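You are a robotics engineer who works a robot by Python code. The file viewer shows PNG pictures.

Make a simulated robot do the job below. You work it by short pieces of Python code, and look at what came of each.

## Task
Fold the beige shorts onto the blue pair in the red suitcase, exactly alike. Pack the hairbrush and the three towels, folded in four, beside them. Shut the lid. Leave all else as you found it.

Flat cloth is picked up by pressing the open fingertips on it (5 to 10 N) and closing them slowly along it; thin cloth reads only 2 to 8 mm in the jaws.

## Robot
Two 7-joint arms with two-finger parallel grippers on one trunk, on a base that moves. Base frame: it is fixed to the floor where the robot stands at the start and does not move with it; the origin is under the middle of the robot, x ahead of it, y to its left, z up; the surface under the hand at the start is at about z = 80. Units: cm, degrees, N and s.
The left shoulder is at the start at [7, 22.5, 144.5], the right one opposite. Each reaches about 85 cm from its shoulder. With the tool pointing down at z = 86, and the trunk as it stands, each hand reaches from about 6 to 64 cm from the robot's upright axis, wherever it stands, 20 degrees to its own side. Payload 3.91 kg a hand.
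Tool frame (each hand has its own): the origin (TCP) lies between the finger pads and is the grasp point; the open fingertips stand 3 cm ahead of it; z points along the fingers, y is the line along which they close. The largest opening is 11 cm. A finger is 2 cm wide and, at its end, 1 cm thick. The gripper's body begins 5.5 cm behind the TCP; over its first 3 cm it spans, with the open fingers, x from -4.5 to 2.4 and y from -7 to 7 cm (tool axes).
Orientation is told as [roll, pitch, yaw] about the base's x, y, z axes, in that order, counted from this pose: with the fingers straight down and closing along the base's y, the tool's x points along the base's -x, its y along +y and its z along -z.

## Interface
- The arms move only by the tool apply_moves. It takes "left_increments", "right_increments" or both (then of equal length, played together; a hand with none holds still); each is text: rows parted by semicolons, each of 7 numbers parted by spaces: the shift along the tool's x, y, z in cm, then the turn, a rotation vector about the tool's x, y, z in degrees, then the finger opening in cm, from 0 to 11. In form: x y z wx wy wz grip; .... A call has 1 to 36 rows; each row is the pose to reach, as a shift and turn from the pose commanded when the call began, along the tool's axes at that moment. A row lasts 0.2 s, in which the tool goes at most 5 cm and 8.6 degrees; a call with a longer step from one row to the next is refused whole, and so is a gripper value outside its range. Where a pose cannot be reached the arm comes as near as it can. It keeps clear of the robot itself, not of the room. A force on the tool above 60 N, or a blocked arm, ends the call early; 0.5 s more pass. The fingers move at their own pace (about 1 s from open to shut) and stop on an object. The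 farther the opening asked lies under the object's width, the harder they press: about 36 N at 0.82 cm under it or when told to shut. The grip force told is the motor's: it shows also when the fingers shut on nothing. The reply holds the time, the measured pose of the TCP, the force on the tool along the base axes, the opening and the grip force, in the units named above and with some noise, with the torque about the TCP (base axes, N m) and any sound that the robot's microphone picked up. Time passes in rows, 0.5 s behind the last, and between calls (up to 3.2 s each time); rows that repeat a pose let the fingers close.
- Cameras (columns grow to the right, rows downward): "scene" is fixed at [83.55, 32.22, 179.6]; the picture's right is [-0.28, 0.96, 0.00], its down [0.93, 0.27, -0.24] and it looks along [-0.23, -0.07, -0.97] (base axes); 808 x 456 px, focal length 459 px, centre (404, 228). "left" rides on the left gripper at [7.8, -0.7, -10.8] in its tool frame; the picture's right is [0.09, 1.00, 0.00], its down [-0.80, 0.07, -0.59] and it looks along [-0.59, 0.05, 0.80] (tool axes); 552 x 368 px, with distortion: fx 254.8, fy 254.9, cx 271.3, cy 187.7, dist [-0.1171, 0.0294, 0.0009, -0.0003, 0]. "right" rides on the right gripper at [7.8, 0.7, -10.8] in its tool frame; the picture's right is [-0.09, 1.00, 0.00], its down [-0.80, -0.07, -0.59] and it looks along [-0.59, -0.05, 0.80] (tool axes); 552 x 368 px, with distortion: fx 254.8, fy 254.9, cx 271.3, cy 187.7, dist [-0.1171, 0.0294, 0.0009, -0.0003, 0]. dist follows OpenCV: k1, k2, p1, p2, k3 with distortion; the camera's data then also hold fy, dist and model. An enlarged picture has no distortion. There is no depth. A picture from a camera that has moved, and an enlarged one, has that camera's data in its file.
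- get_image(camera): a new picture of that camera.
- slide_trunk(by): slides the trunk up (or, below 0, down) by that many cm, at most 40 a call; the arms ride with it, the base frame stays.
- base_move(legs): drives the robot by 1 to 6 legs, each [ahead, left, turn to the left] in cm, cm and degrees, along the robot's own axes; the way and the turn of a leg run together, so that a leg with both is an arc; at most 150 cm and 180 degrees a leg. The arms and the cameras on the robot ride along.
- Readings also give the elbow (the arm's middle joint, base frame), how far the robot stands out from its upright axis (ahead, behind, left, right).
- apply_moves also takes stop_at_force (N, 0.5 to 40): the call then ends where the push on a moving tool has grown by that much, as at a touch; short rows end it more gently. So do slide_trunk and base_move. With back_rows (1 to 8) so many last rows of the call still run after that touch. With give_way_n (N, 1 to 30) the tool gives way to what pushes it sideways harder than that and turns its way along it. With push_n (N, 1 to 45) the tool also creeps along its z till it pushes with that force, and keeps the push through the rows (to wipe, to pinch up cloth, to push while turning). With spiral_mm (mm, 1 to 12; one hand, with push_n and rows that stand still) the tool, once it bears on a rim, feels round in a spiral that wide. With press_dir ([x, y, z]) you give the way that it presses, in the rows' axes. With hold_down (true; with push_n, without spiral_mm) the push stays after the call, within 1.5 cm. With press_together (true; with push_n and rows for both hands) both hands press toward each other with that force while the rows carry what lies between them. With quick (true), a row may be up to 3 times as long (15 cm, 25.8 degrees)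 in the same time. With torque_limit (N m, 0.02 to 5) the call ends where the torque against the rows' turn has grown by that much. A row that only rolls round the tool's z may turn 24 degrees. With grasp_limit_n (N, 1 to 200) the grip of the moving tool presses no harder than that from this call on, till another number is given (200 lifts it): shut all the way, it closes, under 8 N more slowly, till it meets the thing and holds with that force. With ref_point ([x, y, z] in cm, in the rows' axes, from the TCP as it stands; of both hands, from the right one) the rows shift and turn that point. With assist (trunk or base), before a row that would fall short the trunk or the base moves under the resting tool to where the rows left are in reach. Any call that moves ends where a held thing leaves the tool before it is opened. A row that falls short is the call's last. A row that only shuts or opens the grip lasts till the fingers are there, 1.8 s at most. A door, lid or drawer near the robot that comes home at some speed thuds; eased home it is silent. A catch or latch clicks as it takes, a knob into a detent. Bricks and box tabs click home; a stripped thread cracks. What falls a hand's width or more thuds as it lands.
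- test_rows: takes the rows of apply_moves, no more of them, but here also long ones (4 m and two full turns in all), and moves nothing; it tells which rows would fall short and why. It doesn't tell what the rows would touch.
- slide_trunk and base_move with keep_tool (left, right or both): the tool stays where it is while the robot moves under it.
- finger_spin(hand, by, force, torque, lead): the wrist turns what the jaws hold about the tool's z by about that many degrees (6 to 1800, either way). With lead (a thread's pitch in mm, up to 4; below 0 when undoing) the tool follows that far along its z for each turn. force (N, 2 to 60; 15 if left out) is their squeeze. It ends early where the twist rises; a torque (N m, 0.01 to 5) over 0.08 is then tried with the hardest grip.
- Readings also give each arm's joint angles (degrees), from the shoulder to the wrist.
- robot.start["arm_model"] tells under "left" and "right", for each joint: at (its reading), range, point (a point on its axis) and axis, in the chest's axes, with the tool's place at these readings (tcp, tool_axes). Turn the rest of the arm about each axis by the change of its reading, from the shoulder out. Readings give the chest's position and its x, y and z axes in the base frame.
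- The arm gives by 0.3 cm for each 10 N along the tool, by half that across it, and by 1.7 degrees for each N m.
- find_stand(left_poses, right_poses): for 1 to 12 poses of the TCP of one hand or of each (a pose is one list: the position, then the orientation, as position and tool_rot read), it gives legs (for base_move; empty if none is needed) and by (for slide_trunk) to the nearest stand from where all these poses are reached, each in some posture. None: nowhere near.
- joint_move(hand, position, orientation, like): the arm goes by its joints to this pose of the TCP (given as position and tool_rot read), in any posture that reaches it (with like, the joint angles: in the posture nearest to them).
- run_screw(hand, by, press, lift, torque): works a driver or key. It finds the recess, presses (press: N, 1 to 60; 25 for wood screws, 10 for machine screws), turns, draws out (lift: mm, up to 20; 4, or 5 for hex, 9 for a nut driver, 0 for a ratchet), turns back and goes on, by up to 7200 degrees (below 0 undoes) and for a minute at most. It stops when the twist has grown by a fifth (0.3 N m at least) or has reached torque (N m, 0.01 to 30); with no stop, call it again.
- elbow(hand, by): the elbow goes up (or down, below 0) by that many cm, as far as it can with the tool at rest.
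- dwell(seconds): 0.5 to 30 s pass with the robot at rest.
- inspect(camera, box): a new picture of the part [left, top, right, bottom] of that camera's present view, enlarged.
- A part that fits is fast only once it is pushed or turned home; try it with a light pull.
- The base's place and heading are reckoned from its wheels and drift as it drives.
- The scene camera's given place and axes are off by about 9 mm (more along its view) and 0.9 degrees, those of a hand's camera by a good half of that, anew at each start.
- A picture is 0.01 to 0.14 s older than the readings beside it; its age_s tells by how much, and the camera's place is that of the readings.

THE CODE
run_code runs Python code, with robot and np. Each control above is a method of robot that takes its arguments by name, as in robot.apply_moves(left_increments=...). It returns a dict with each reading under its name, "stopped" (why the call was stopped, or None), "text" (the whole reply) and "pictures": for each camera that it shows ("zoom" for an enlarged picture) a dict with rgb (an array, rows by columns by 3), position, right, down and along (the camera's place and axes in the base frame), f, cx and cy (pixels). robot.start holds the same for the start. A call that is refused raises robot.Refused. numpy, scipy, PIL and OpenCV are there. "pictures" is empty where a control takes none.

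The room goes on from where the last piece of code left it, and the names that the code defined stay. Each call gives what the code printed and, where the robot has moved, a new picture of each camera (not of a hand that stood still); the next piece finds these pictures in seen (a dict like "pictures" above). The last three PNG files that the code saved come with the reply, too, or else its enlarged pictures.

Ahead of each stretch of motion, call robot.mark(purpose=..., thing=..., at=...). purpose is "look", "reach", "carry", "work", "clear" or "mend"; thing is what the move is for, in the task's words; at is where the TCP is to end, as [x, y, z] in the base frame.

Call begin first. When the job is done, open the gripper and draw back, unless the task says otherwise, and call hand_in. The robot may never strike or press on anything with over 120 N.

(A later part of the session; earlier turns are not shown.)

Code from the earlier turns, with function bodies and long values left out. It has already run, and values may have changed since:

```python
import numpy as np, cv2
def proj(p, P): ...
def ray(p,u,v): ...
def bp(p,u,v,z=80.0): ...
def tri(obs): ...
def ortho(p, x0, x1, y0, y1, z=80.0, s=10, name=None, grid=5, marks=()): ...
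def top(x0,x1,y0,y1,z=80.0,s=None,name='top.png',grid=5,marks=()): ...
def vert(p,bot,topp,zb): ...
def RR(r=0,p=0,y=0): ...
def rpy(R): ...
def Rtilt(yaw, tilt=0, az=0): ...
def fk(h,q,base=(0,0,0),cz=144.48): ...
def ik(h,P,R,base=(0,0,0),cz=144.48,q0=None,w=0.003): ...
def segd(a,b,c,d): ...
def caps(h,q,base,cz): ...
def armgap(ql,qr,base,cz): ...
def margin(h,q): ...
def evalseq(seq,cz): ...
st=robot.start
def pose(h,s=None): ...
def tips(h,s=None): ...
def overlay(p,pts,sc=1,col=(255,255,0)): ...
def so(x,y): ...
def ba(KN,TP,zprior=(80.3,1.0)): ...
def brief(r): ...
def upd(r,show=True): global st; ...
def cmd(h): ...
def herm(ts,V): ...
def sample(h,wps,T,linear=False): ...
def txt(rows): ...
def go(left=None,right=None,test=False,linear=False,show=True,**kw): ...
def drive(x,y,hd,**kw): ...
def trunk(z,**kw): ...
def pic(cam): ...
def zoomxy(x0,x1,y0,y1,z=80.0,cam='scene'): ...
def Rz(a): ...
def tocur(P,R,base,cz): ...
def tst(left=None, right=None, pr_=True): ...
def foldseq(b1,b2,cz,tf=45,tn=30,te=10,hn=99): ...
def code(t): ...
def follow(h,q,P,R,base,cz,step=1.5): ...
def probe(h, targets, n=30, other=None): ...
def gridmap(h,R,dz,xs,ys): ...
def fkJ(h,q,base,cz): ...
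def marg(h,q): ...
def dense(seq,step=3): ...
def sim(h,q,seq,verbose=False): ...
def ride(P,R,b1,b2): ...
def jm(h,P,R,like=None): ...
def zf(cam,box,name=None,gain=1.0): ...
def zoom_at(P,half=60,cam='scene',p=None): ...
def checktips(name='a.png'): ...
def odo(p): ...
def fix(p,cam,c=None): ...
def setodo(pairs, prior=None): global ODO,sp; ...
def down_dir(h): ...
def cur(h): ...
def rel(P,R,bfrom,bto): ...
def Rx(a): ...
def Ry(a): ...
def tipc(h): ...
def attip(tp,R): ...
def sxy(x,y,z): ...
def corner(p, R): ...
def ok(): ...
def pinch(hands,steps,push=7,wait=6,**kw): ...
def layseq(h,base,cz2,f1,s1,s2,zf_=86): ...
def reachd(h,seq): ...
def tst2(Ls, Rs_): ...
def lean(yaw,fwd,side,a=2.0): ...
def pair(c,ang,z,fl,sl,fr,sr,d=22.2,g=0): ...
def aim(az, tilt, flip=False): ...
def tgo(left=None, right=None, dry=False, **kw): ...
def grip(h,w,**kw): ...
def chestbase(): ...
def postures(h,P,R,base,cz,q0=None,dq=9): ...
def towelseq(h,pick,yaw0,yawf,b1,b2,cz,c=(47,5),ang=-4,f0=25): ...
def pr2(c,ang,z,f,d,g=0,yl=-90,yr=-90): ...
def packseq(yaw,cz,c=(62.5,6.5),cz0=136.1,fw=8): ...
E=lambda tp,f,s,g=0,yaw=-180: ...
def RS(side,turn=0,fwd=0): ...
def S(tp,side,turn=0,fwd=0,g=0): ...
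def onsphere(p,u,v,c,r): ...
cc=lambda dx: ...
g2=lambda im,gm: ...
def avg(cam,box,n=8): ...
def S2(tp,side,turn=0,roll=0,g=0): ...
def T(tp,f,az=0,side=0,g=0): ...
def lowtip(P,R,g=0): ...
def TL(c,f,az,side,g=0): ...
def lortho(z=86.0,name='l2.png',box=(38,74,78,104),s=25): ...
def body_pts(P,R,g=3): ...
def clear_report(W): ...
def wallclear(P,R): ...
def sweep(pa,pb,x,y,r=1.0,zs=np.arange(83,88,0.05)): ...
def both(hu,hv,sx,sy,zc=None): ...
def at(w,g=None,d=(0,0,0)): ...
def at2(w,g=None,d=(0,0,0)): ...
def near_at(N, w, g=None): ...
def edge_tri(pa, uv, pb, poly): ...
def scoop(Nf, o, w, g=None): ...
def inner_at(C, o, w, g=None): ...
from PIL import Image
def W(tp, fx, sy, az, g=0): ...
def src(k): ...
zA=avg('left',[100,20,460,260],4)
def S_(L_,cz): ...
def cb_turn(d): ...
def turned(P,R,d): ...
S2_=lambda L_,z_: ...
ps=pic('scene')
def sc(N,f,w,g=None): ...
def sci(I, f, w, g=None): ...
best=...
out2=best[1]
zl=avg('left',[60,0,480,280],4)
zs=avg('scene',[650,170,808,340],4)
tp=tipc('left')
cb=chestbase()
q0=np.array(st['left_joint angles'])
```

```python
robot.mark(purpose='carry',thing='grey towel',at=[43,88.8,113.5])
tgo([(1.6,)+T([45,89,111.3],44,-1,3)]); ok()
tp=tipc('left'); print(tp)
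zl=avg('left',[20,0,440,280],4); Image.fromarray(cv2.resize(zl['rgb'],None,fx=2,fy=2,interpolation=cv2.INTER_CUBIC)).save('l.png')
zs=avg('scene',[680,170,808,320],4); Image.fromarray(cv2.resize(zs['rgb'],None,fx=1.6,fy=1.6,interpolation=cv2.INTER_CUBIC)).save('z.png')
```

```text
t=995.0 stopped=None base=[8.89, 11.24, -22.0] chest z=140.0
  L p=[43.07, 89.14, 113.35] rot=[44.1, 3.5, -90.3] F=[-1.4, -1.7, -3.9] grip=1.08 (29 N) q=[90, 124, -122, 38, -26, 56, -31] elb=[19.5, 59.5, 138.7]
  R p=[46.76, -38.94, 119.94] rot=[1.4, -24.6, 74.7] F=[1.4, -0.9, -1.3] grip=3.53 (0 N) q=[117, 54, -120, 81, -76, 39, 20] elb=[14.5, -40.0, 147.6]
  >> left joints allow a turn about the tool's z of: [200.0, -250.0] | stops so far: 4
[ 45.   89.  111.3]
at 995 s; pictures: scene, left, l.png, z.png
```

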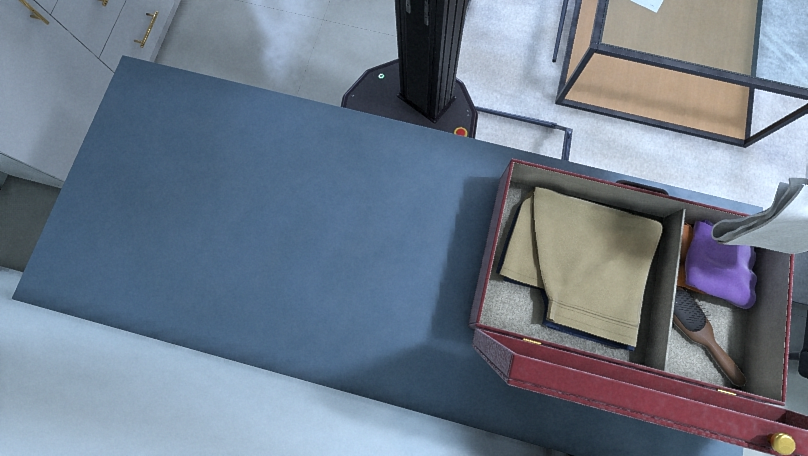

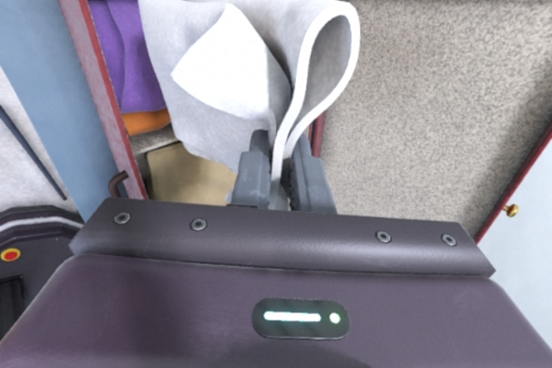

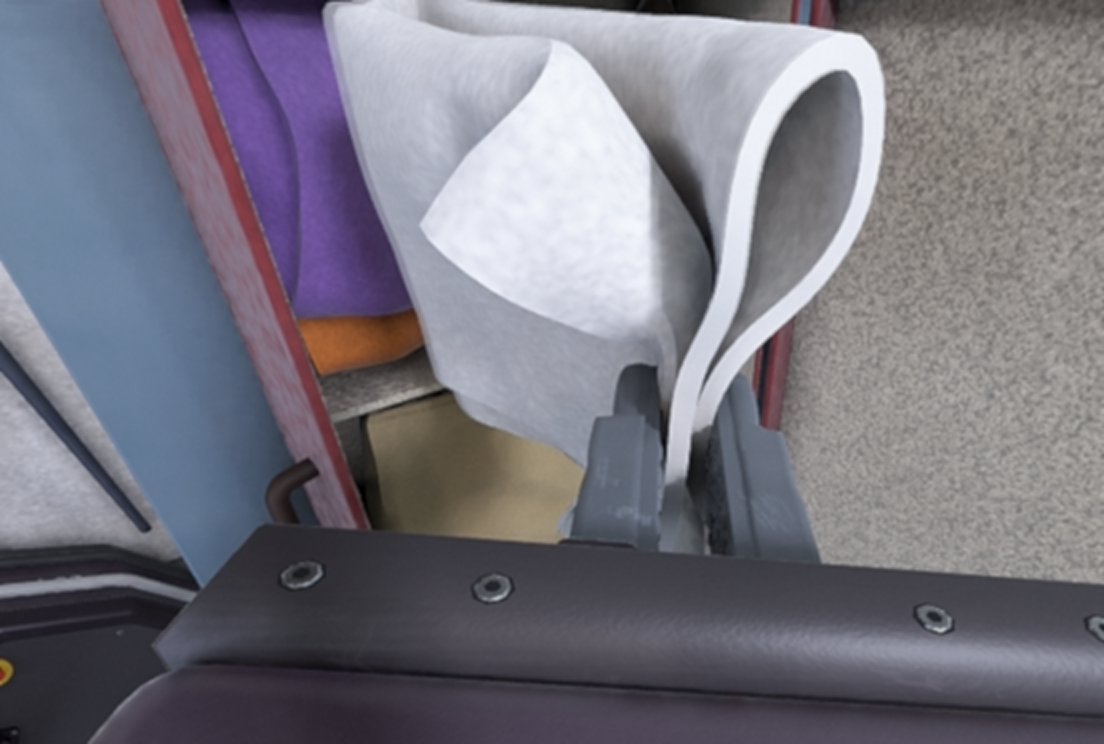

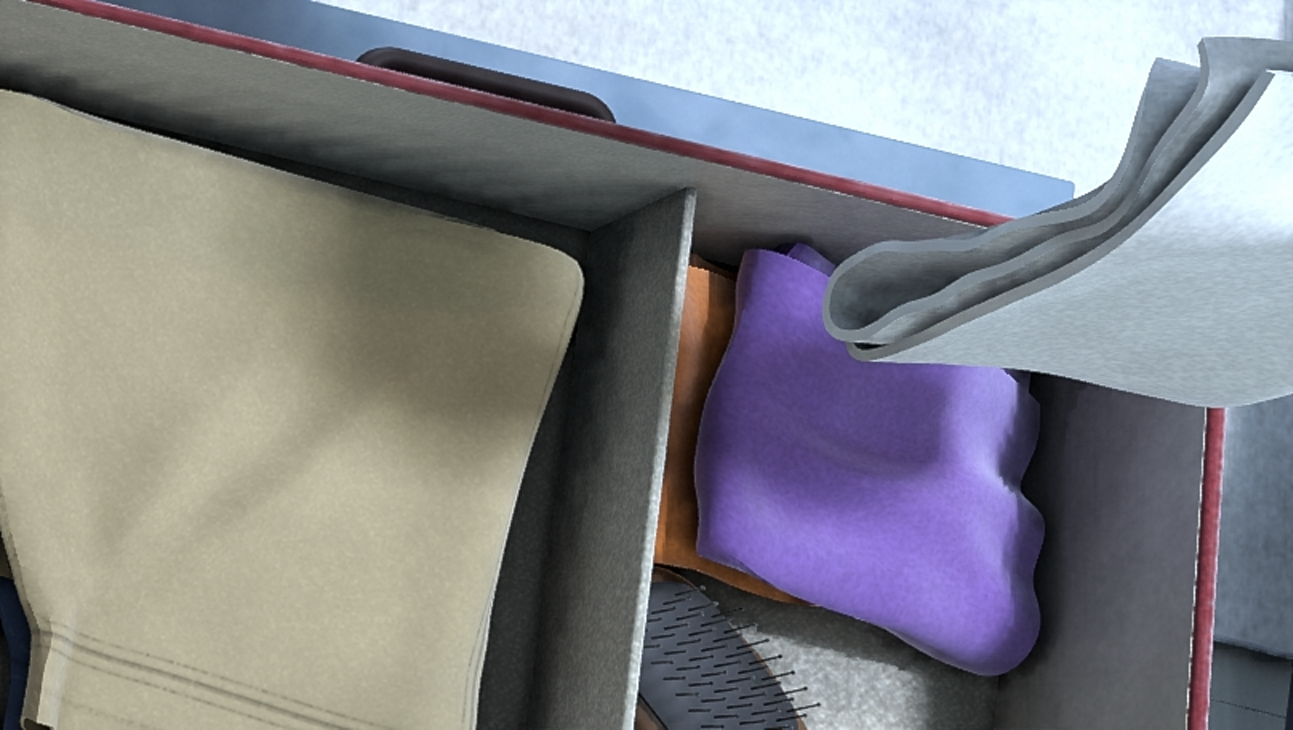

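```python
for zz in (92,93,94,95,96):
    print(zz,'open: scene',bp(zs,826/1.6,305/1.6,zz).round(1),bp(zs,860/1.6,358/1.6,zz).round(1),'hand',bp(zl,437/2,380/2,zz).round(1),bp(zl,470/2,420/2,zz).round(1),'| closed: scene',bp(zs,1222/1.6,405/1.6,zz).round(1),'hand',bp(zl,326/2,8/2,zz).round(1))
```

```text
92 open: scene [46.4 85.  92. ] [48.2 86.6 92. ] hand [46.7 83.4 92. ] [48.1 80.6 92. ] | closed: scene [ 45.8 100.8  92. ] hand [45.1 98.2 92. ]
93 open: scene [46.8 84.4 93. ] [48.6 86.  93. ] hand [46.3 83.8 93. ] [47.7 81.1 93. ] | closed: scene [ 46.3 100.   93. ] hand [44.7 98.1 93. ]
94 open: scene [47.2 83.8 94. ] [49.  85.4 94. ] hand [45.9 84.2 94. ] [47.2 81.7 94. ] | closed: scene [46.7 99.2 94. ] hand [44.4 98.1 94. ]
95 open: scene [47.6 83.2 95. ] [49.4 84.8 95. ] hand [45.4 84.7 95. ] [46.7 82.2 95. ] | closed: scene [47.1 98.4 95. ] hand [44. 98. 95.]
96 open: scene [48.  82.6 96. ] [49.8 84.1 96. ] hand [45.  85.1 96. ] [46.3 82.7 96. ] | closed: scene [47.5 97.7 96. ] hand [43.7 97.9 96. ]
at 995 s; pictures: none, as the robot has not moved
```

```python
cb=chestbase(); q0=np.array(st['left_joint angles'])
arc=[T([45.5,89.3,102.2],42,0,6),T([50.5,89.8,98.8],38,3,11),T([55.5,90.4,94.3],33,6,17),T([59,90.8,90.3],29,8,22),T([60.3,91,88.2],27,8,24)]
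A=T([42.9,89,109.5],44,-1,3); B=T([42.9,89,103.6],44,-1,3)
seq=[cur('left')[:2]+(cb,140.0),cur('left')[:2]+(cb,126.0),A[:2]+(cb,126.0),B[:2]+(cb,120.0)]+[x[:2]+(cb,120.0) for x in arc]
w,Q=sim('left',q0,seq,True); print(w); assert w[0]>8
robot.mark(purpose='carry',thing='grey towel',at=[41,89,105.8])
trunk(126,keep_tool='left'); ok()
tgo([(1.0,)+T([42.9,89,109],44,-1,3)]); ok()
trunk(120.8); ok()
tp=tipc('left'); print(tp)
zl=avg('left',[20,0,440,280],4); Image.fromarray(cv2.resize(zl['rgb'],None,fx=2,fy=2,interpolation=cv2.INTER_CUBIC)).save('l.png')
zs=avg('scene',[660,170,808,330],4); Image.fromarray(cv2.resize(zs['rgb'],None,fx=1.6,fy=1.6,interpolation=cv2.INTER_CUBIC)).save('z.png')
```

```text
[ 42.9  88.9 113.5] [  88.  123. -120.   37.  -27.   57.  -31.] 24 j2 elb [ 20.  57. 140.]
     [ 42.9  88.9 113.5] [  82.  124. -114.   40.  -28.   58.  -30.] 23 j2 elb [ 20.  56. 139.]
     [ 42.9  88.9 113.5] [  77.  126. -109.   42.  -30.   58.  -29.] 21 j2 elb [ 19.  56. 137.]
     [ 42.9  88.9 113.5] [  72.  127. -105.   43.  -31.   59.  -28.] 20 j2 elb [ 19.  56. 136.]
     [ 42.9  88.9 113.5] [  68.  128. -101.   43.  -32.   61.  -27.] 19 j2 elb [ 19.  56. 135.]
     [ 42.9  88.9 113.5] [ 64. 129. -97.  43. -33.  63. -26.] 18 j2 elb [ 19.  56. 133.]
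     [ 40.8  88.9 111.7] [  67.  130. -101.   44.  -33.   63.  -28.] 17 j2 elb [ 18.  55. 133.]
     [ 40.8  88.9 105.8] [  67.  130. -101.   44.  -33.   63.  -28.] 17 j2 elb [ 18.  55. 127.]
     [ 43.5  89.1 104.4] [ 67. 129. -99.  47. -33.  55. -28.] 18 j2 elb [ 19.  56. 127.]
     [ 48.7  89.3 101.1] [ 68. 124. -98.  51. -33.  41. -25.] 23 j2 elb [ 21.  56. 126.]
     [54.  89.5 96.7] [  69.  116. -100.   49.  -32.   27.  -21.] 31 j2 elb [ 25.  57. 124.]
     [57.7 89.6 92.7] [  70.  106. -106.   44.  -30.   19.  -17.] 34 j4 elb [ 29.  56. 122.]
     [59.1 89.7 90.6] [  71.  101. -112.   40.  -28.   18.  -14.] 30 j4 elb [ 32.  56. 121.]
(16.8, 'j2', '9/20')
t=998.3 stopped=None base=[8.89, 11.24, -22.0] chest z=126.2
  L p=[43.2, 88.95, 113.34] rot=[44.1, 3.1, -90.8] F=[0.1, -1.5, -2.8] grip=1.12 (29 N) q=[67, 130, -98, 46, -34, 61, -27] elb=[18.0, 58.5, 132.6]
  R p=[46.76, -39.0, 105.93] rot=[1.5, -24.6, 74.7] F=[2.2, -1.8, -0.5] grip=3.53 (0 N) q=[116, 54, -120, 80, -77, 39, 19] elb=[14.7, -40.0, 133.6]
  >> stops so far: 4
t=1000.8 stopped=None base=[8.89, 11.24, -22.0] chest z=126.2
  L p=[40.69, 89.11, 111.19] rot=[44.1, 3.1, -90.8] F=[1.1, -2.3, -3.2] grip=1.08 (29 N) q=[70, 131, -103, 46, -33, 61, -29] elb=[16.8, 58.4, 131.7]
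  R p=[46.76, -38.98, 105.94] rot=[1.4, -24.6, 74.7] F=[2.5, -1.8, -0.4] grip=3.53 (0 N) q=[116, 54, -120, 80, -77, 39, 19] elb=[14.7, -40.0, 133.6]
  >> left joints allow a turn about the tool's z of: [230.0, -240.0] | stops so far: 4
t=1002.3 stopped=None base=[8.89, 11.24, -22.0] chest z=120.6
  L p=[40.64, 89.12, 105.86] rot=[44.1, 3.1, -90.8] F=[0.9, -2.7, -3.5] grip=1.08 (29 N) q=[70, 131, -102, 46, -34, 61, -29] elb=[16.7, 58.39, 126.3]
  R p=[46.8, -39.01, 100.6] rot=[1.2, -24.6, 74.9] F=[2.7, -3.0, -0.1] grip=3.53 (0 N) q=[117, 53, -120, 80, -77, 40, 19] elb=[14.7, -39.9, 128.2]
  >> stops so far: 4
[ 42.72916157  89.20734552 103.70877367]
at 1003 s; pictures: scene, right, left, l.png, z.png
```

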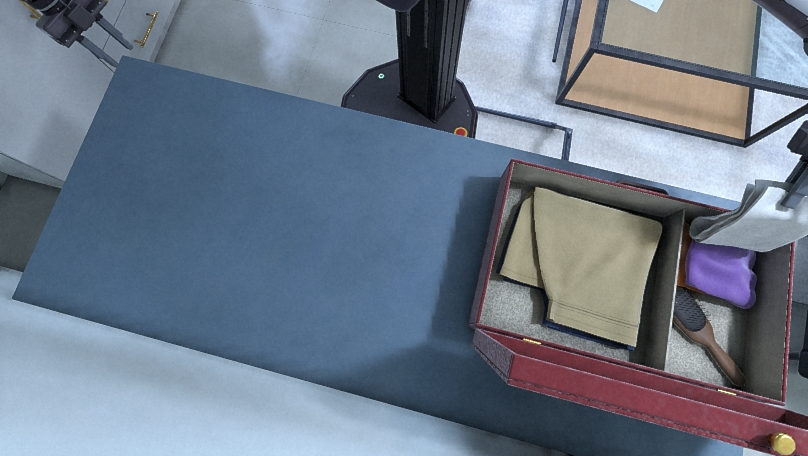

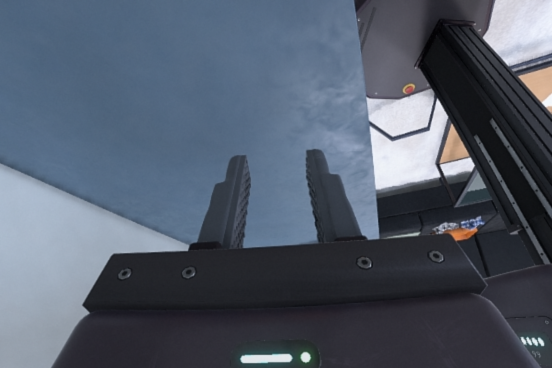

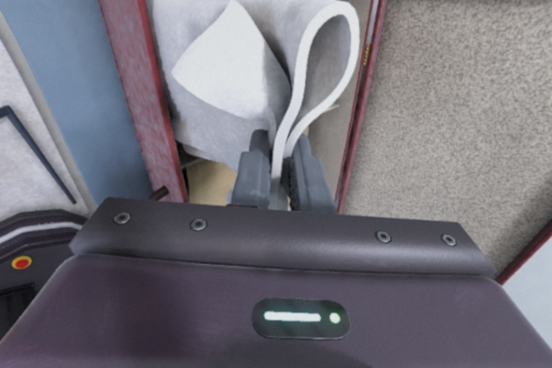

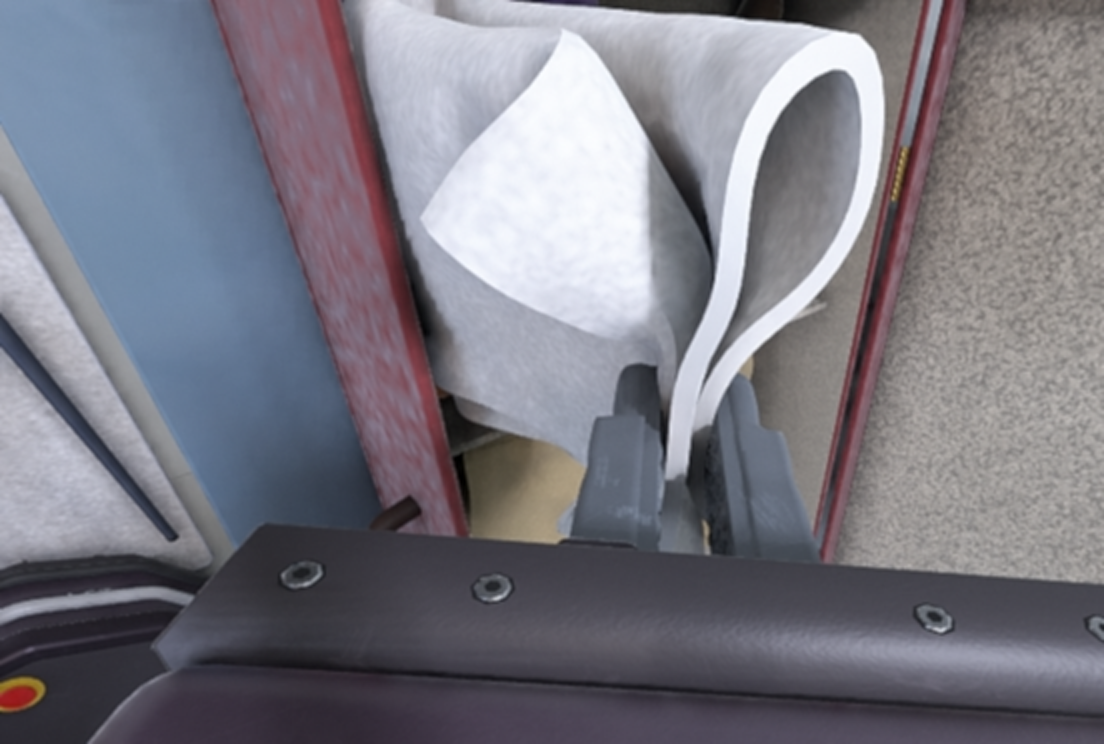

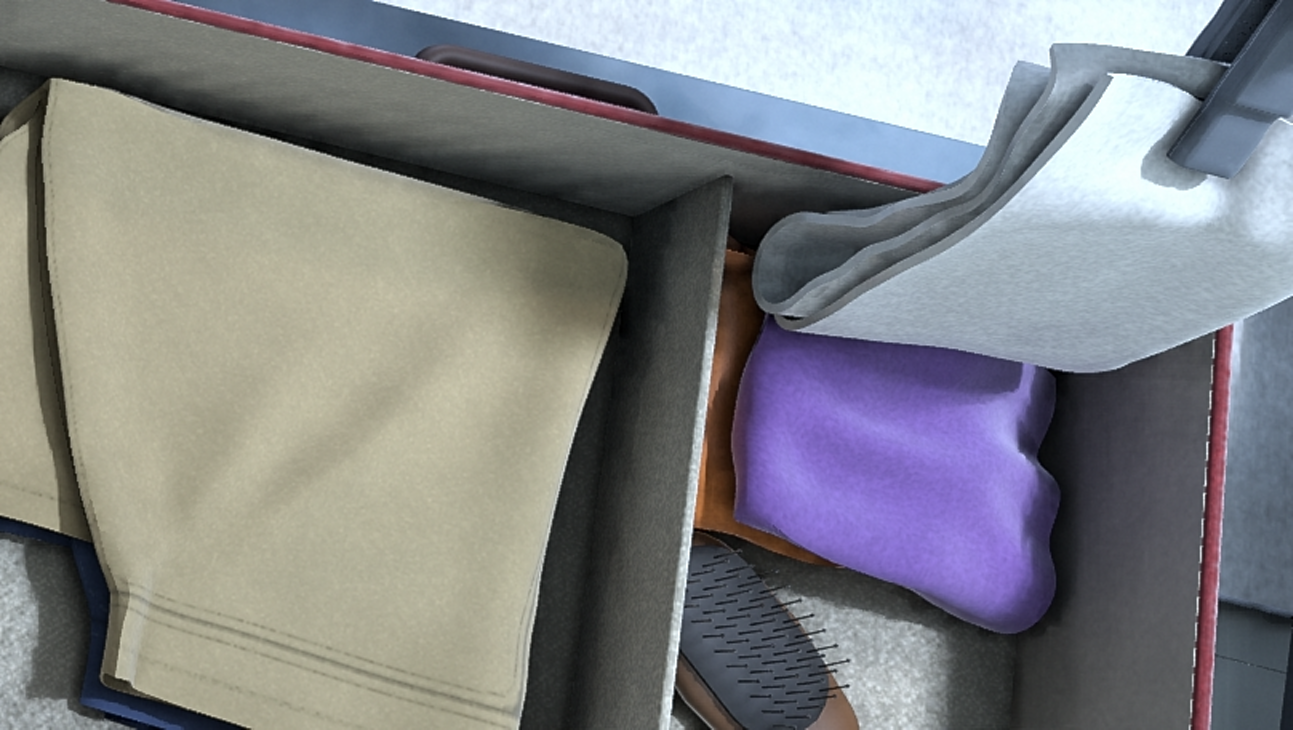

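```python
arc=[T([46.5,89.4,102.6],42,0,6),T([51.5,89.8,99.6],37,3,11),T([56,90.3,95.3],31,6,17),T([59.2,90.6,91.2],25,8,23)]
cb=chestbase(); cz=st['chest position'][2]
w,Q=sim('left',np.array(st['left_joint angles']),[cur('left')[:2]+(cb,cz)]+[x[:2]+(cb,cz) for x in arc+[T([60.6,90.8,88],22,8,27)]],False); print(w,Q[-1].round(0)); assert w[0]>8
robot.mark(purpose='carry',thing='grey towel',at=[58.2,89.4,93.7])
tgo([(t,)+x for t,x in zip((0.9,1.8,2.7,3.7),arc)]); ok()
tp=tipc('left'); print(tp)
pl=pic('left'); Image.fromarray(cv2.resize(pl['rgb'],None,fx=2,fy=2,interpolation=cv2.INTER_CUBIC)).save('l.png')
zs=avg('scene',[660,190,808,350],4); Image.fromarray(cv2.resize(zs['rgb'],None,fx=1.6,fy=1.6,interpolation=cv2.INTER_CUBIC)).save('z.png')
```

```text
(16.2, 'j2', '0/12') [  62.   98. -104.   40.  -32.   14.  -13.]
t=1007.0 stopped=None base=[8.76, 11.96, -22.3] chest z=120.6
  L p=[58.04, 89.13, 93.75] rot=[25.3, 23.0, -82.1] F=[1.3, -2.0, -1.7] grip=1.04 (28 N) q=[63, 106, -101, 48, -32, 17, -14] elb=[29.4, 59.2, 123.1]
  R p=[46.82, -39.02, 100.54] rot=[1.2, -24.6, 74.8] F=[2.6, -3.0, 0.1] grip=3.53 (0 N) q=[117, 54, -120, 80, -77, 39, 19] elb=[14.6, -40.0, 128.2]
  >> left joints allow a turn about the tool's z of: [250.0, -270.0] | stops so far: 4
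[59.14585783 90.59491229 91.27471844]
at 1008 s; pictures: scene, left, l.png, z.png
```

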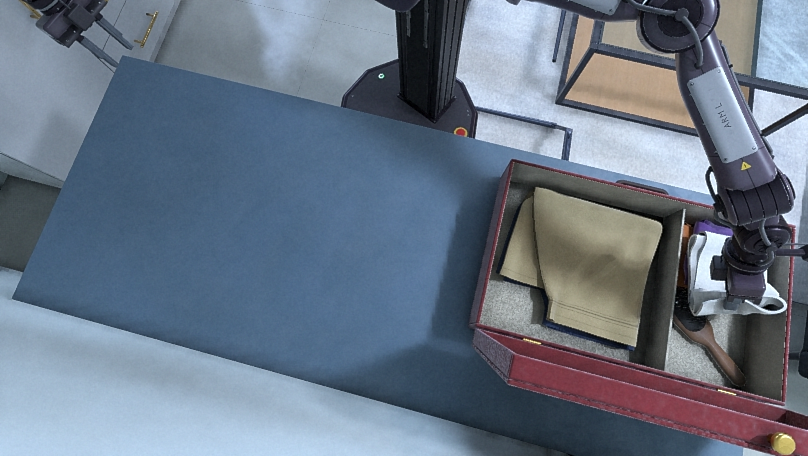

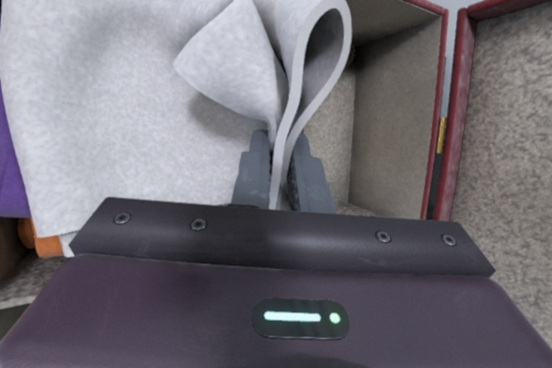

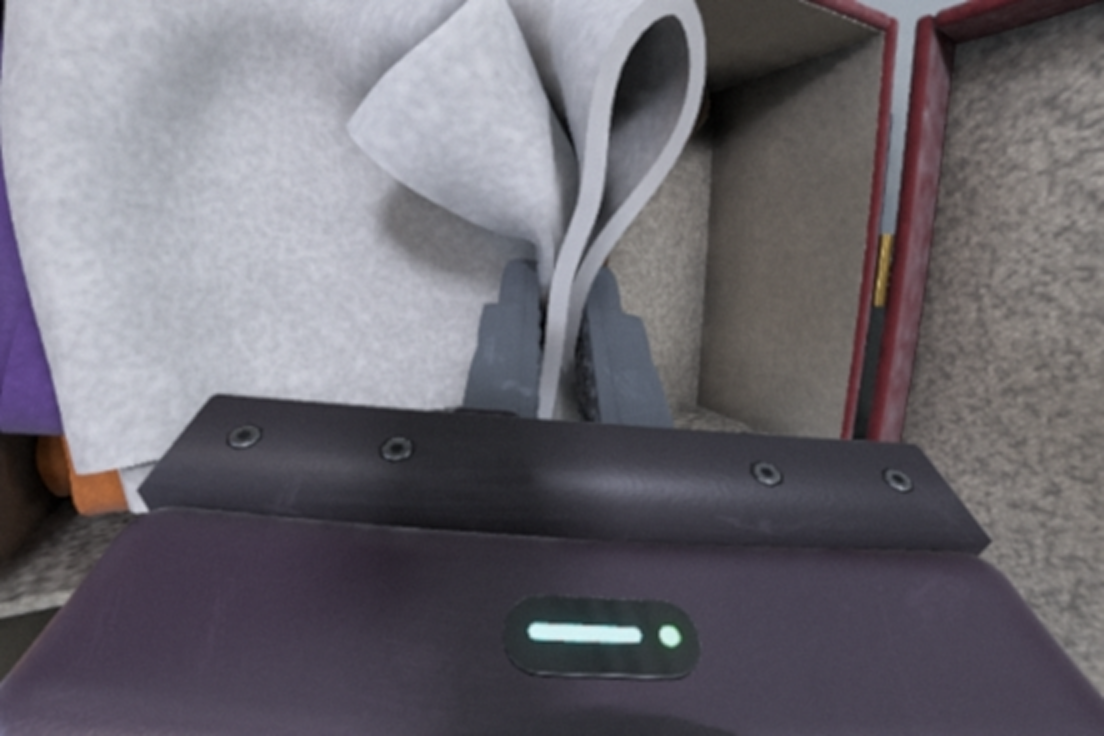

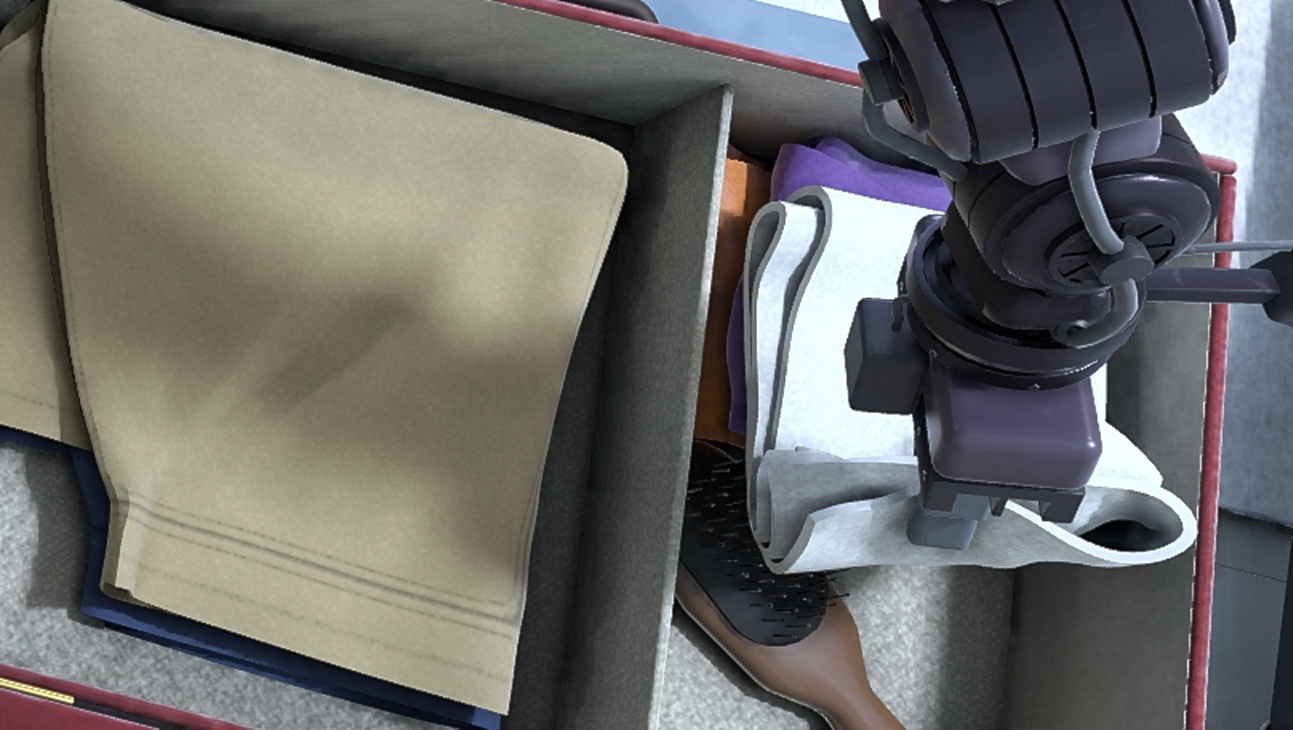

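```python
cb=chestbase(); cz=st['chest position'][2]
of=(20,8,28)
fin=[(0.7,)+T([60.4,90.6,89.2],22,8,26),(1.4,)+T([61.0,90.6,87.6],*of)]
R_=T([0,0,0],*of)[1]; yh=R_[:,1]*np.sign(R_[0,1]); N=np.array([61.0,90.6,87.6])-yh*0.55
rel=[(0.4,)+scoop(N+[-0.2,0,0.1],of,2.4),(1.2,)+scoop(N+[-0.4,0,0.5],of,6.6),(1.6,)+scoop(N+[-0.4,0,1.2],of,6.6),(2.6,)+scoop(N+[-1.2,-0.3,6.0],of,6.6)]
w,Q=sim('left',np.array(st['left_joint angles']),[cur('left')[:2]+(cb,cz)]+[x[1:3]+(cb,cz) for x in fin+rel],True); print(w,[wallclear(*x[1:3]) for x in fin+rel]); assert w[0]>8
robot.mark(purpose='carry',thing='grey towel',at=[60,89.3,90.1])
tgo(fin); ok()
zs=avg('scene',[660,190,808,350],3); Image.fromarray(cv2.resize(zs['rgb'],None,fx=1.6,fy=1.6,interpolation=cv2.INTER_CUBIC)).save('z0.png')
```

```text
[58.  89.4 93.8] [ 61. 105. -99.  45. -34.  18. -15.] 35 j4 elb [ 31.  56. 123.]
     [59.5 89.2 91.7] [  60.  100. -100.   41.  -34.   14.  -14.] 31 j4 elb [ 33.  56. 122.]
     [60.2 89.1 90.1] [  59.   96. -102.   38.  -34.   13.  -12.] 28 j4 elb [ 35.  55. 121.]
     [60.6 89.1 90.4] [  59.   95. -101.   37.  -35.   13.  -13.] 27 j4 elb [ 35.  55. 121.]
     [62.4 89.1 91.4] [ 60.  91. -97.  29. -40.  13. -19.] 19 j4 elb [ 37.  54. 120.]
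     [62.4 89.1 92.1] [ 61.  91. -95.  29. -41.  12. -21.] 19 j4 elb [ 37.  55. 120.]
     [61.6 88.8 96.9] [ 67.  98. -84.  34. -51.   2. -32.] 24 j4 elb [ 34.  56. 122.]
(19.1, 'j4', '4/8') [(np.float64(10.4), np.float64(4.2), np.float64(12.2), np.float64(92.0)), (np.float64(10.8), np.float64(2.7), np.float64(12.2), np.float64(90.4)), (np.float64(11.3), np.float64(3.0), np.float64(12.3), np.float64(90.7)), (np.float64(13.3), np.float64(4.0), np.float64(12.6), np.float64(91.8)), (np.float64(13.5), np.float64(4.7), np.float64(12.8), np.float64(92.5)), (np.float64(14.4), np.float64(9.4), np.float64(15.4), np.float64(97.3))]
t=1009.7 stopped=None base=[8.76, 11.98, -22.3] chest z=120.6
  L p=[60.2, 88.91, 90.17] rot=[19.8, 28.1, -82.4] F=[0.6, -1.0, 0.0] grip=1.04 (27 N) q=[58, 96, -102, 41, -33, 12, -10] elb=[33.89, 58.1, 120.8]
  R p=[46.72, -38.98, 100.54] rot=[1.2, -24.6, 74.8] F=[2.5, -2.1, -1.1] grip=3.53 (0 N) q=[117, 54, -120, 80, -77, 39, 20] elb=[14.5, -40.0, 128.2]
  >> left joints allow a turn about the tool's z of: [230.0, -270.0] | stops so far: 4
at 1010 s; pictures: scene, left, z0.png
```

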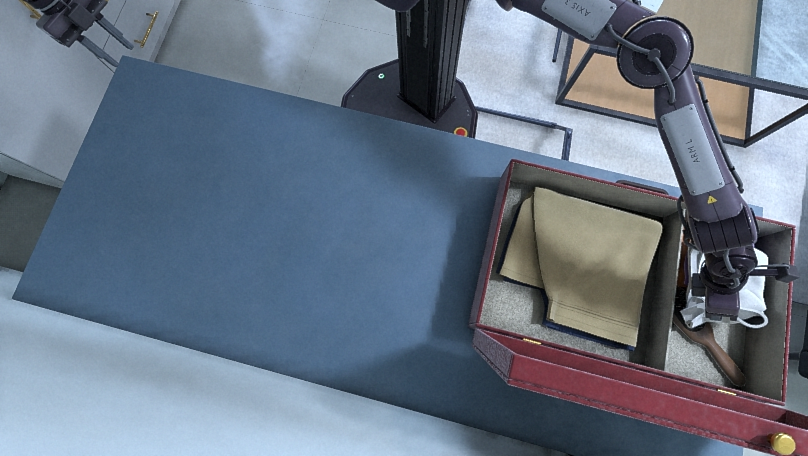

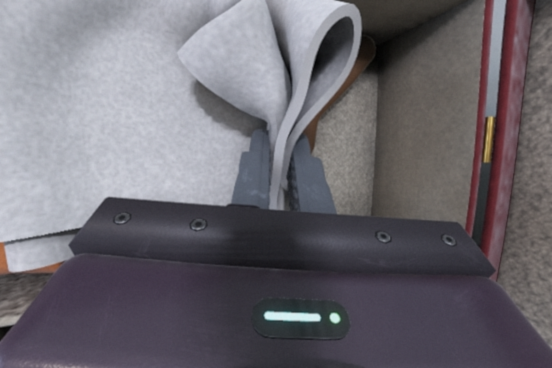

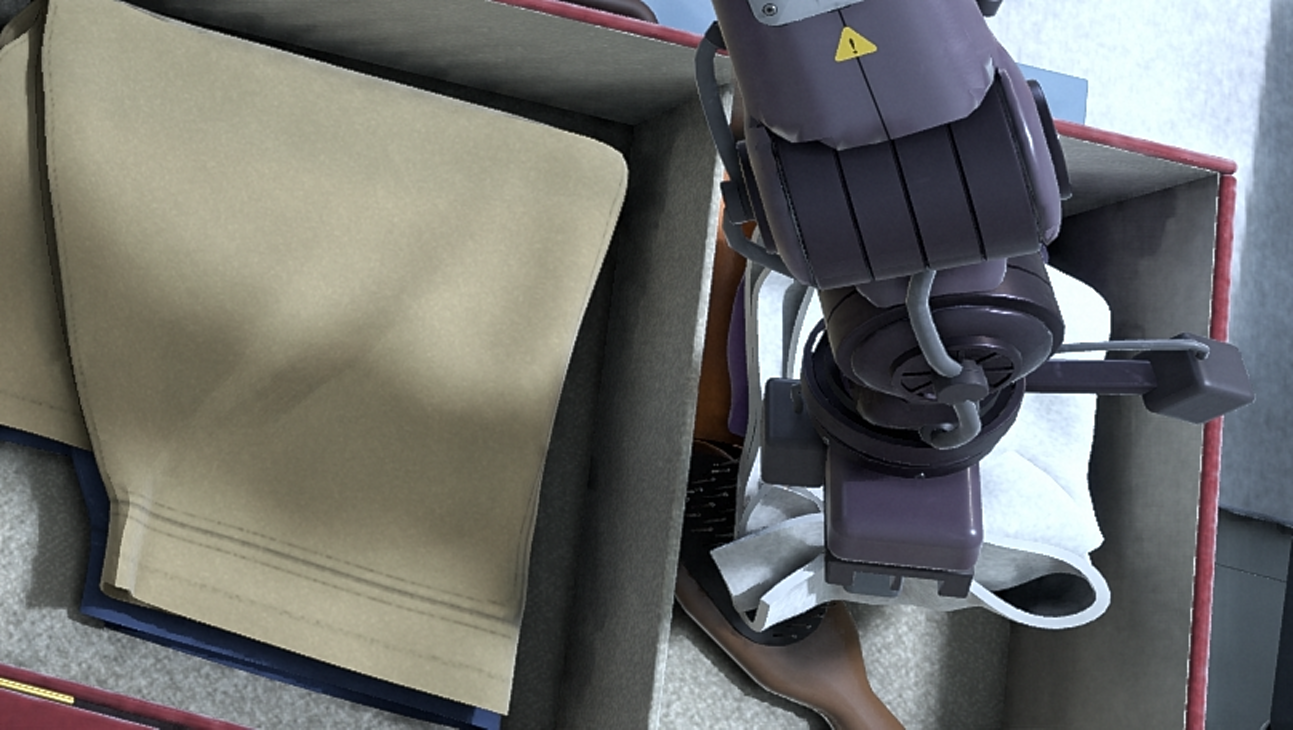

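```python
robot.mark(purpose='clear',thing='grey towel',at=[61.6,88.8,96.9])
tgo(rel); ok()
pl=pic('left'); Image.fromarray(cv2.resize(pl['rgb'],None,fx=2,fy=2,interpolation=cv2.INTER_CUBIC)).save('l.png')
zs=avg('scene',[660,190,808,350],4); Image.fromarray(cv2.resize(zs['rgb'],None,fx=1.6,fy=1.6,interpolation=cv2.INTER_CUBIC)).save('z.png')
```

```text
t=1013.5 stopped=None base=[8.76, 11.96, -22.3] chest z=120.6
  L p=[61.65, 88.51, 96.89] rot=[20.0, 27.9, -82.3] F=[1.4, -1.4, -2.5] grip=6.59 (0 N) q=[61, 99, -83, 40, -48, 5, -25] elb=[32.9, 58.4, 122.1]
  R p=[46.77, -38.97, 100.53] rot=[1.2, -24.6, 74.9] F=[2.7, -2.0, -1.3] grip=3.53 (0 N) q=[117, 54, -120, 80, -77, 39, 19] elb=[14.5, -40.0, 128.2]
  >> left joints allow a turn about the tool's z of: [250.0, -260.0] | stops so far: 4
at 1013 s; pictures: scene, left, l.png, z.png
```

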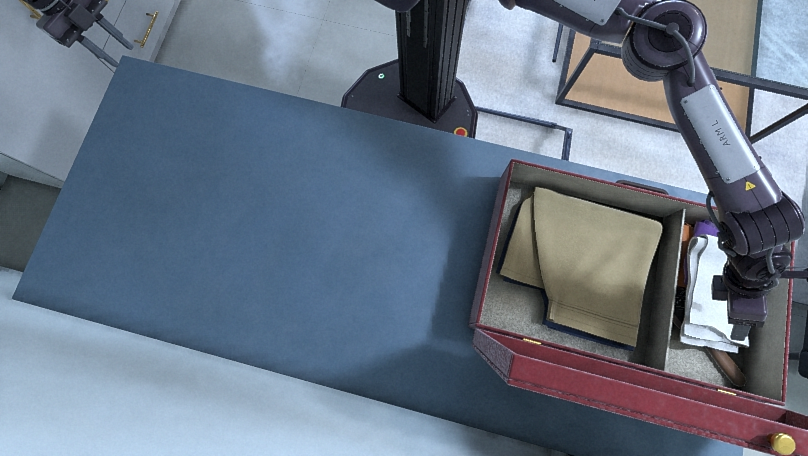

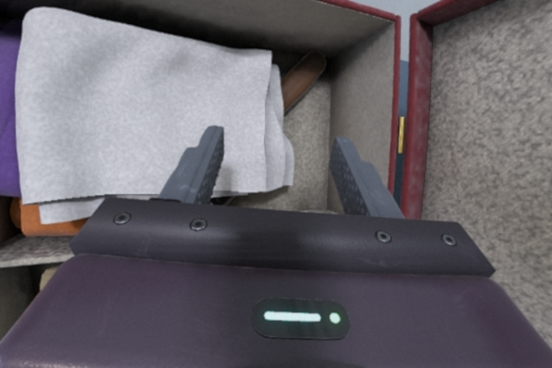

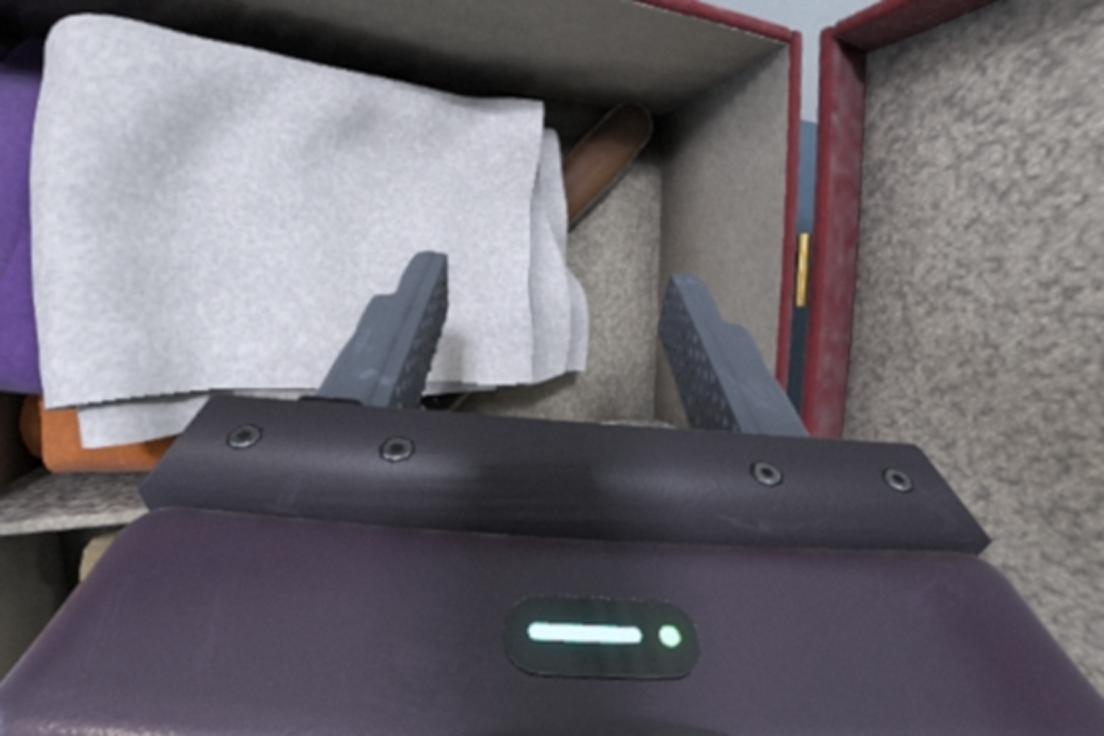

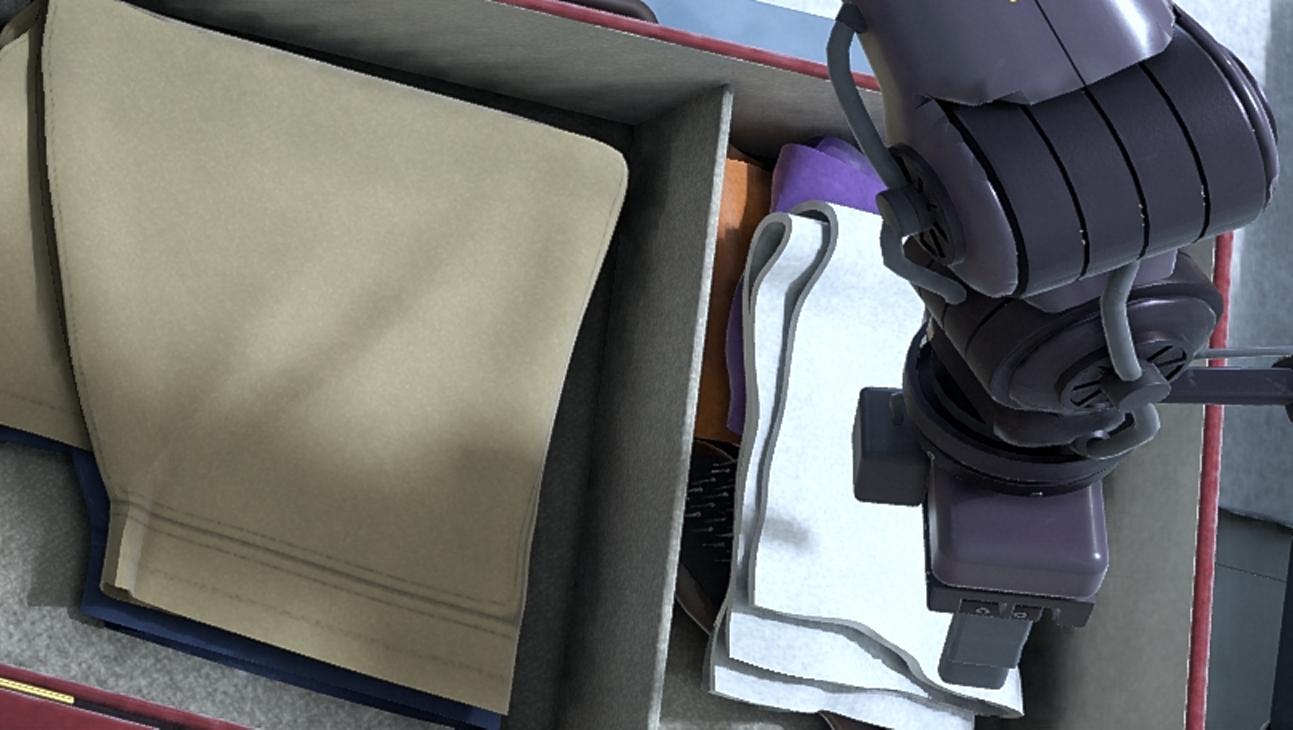

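```python
h1=avg('left',[330,0,480,220],6)
robot.mark(purpose='reach',thing='lid',at=[61.6,88.5,117])
trunk(141); ok()
h2=avg('left',[280,80,480,260],6)
Image.fromarray(cv2.resize(h1['rgb'],None,fx=2,fy=2,interpolation=cv2.INTER_CUBIC)).save('h1.png')
Image.fromarray(cv2.resize(h2['rgb'],None,fx=2,fy=2,interpolation=cv2.INTER_CUBIC)).save('h2.png')
zs=avg('scene',[660,200,808,410],8); Image.fromarray(cv2.resize(zs['rgb'],None,fx=2,fy=2,interpolation=cv2.INTER_CUBIC)).save('z.png')
```

```text
t=1016.5 stopped=None base=[8.76, 11.97, -22.3] chest z=141.0
  L p=[61.75, 88.5, 117.05] rot=[20.0, 27.9, -82.4] F=[0.4, -1.0, -2.6] grip=6.59 (0 N) q=[63, 98, -86, 38, -48, 6, -27] elb=[33.2, 58.3, 142.1]
  R p=[46.79, -39.01, 120.81] rot=[1.1, -24.6, 74.9] F=[1.2, -1.9, -1.5] grip=3.53 (0 N) q=[117, 54, -120, 82, -76, 39, 20] elb=[14.2, -40.1, 148.5]
  >> stops so far: 4
at 1016 s; pictures: scene, right, left, h1.png, h2.png, z.png
```

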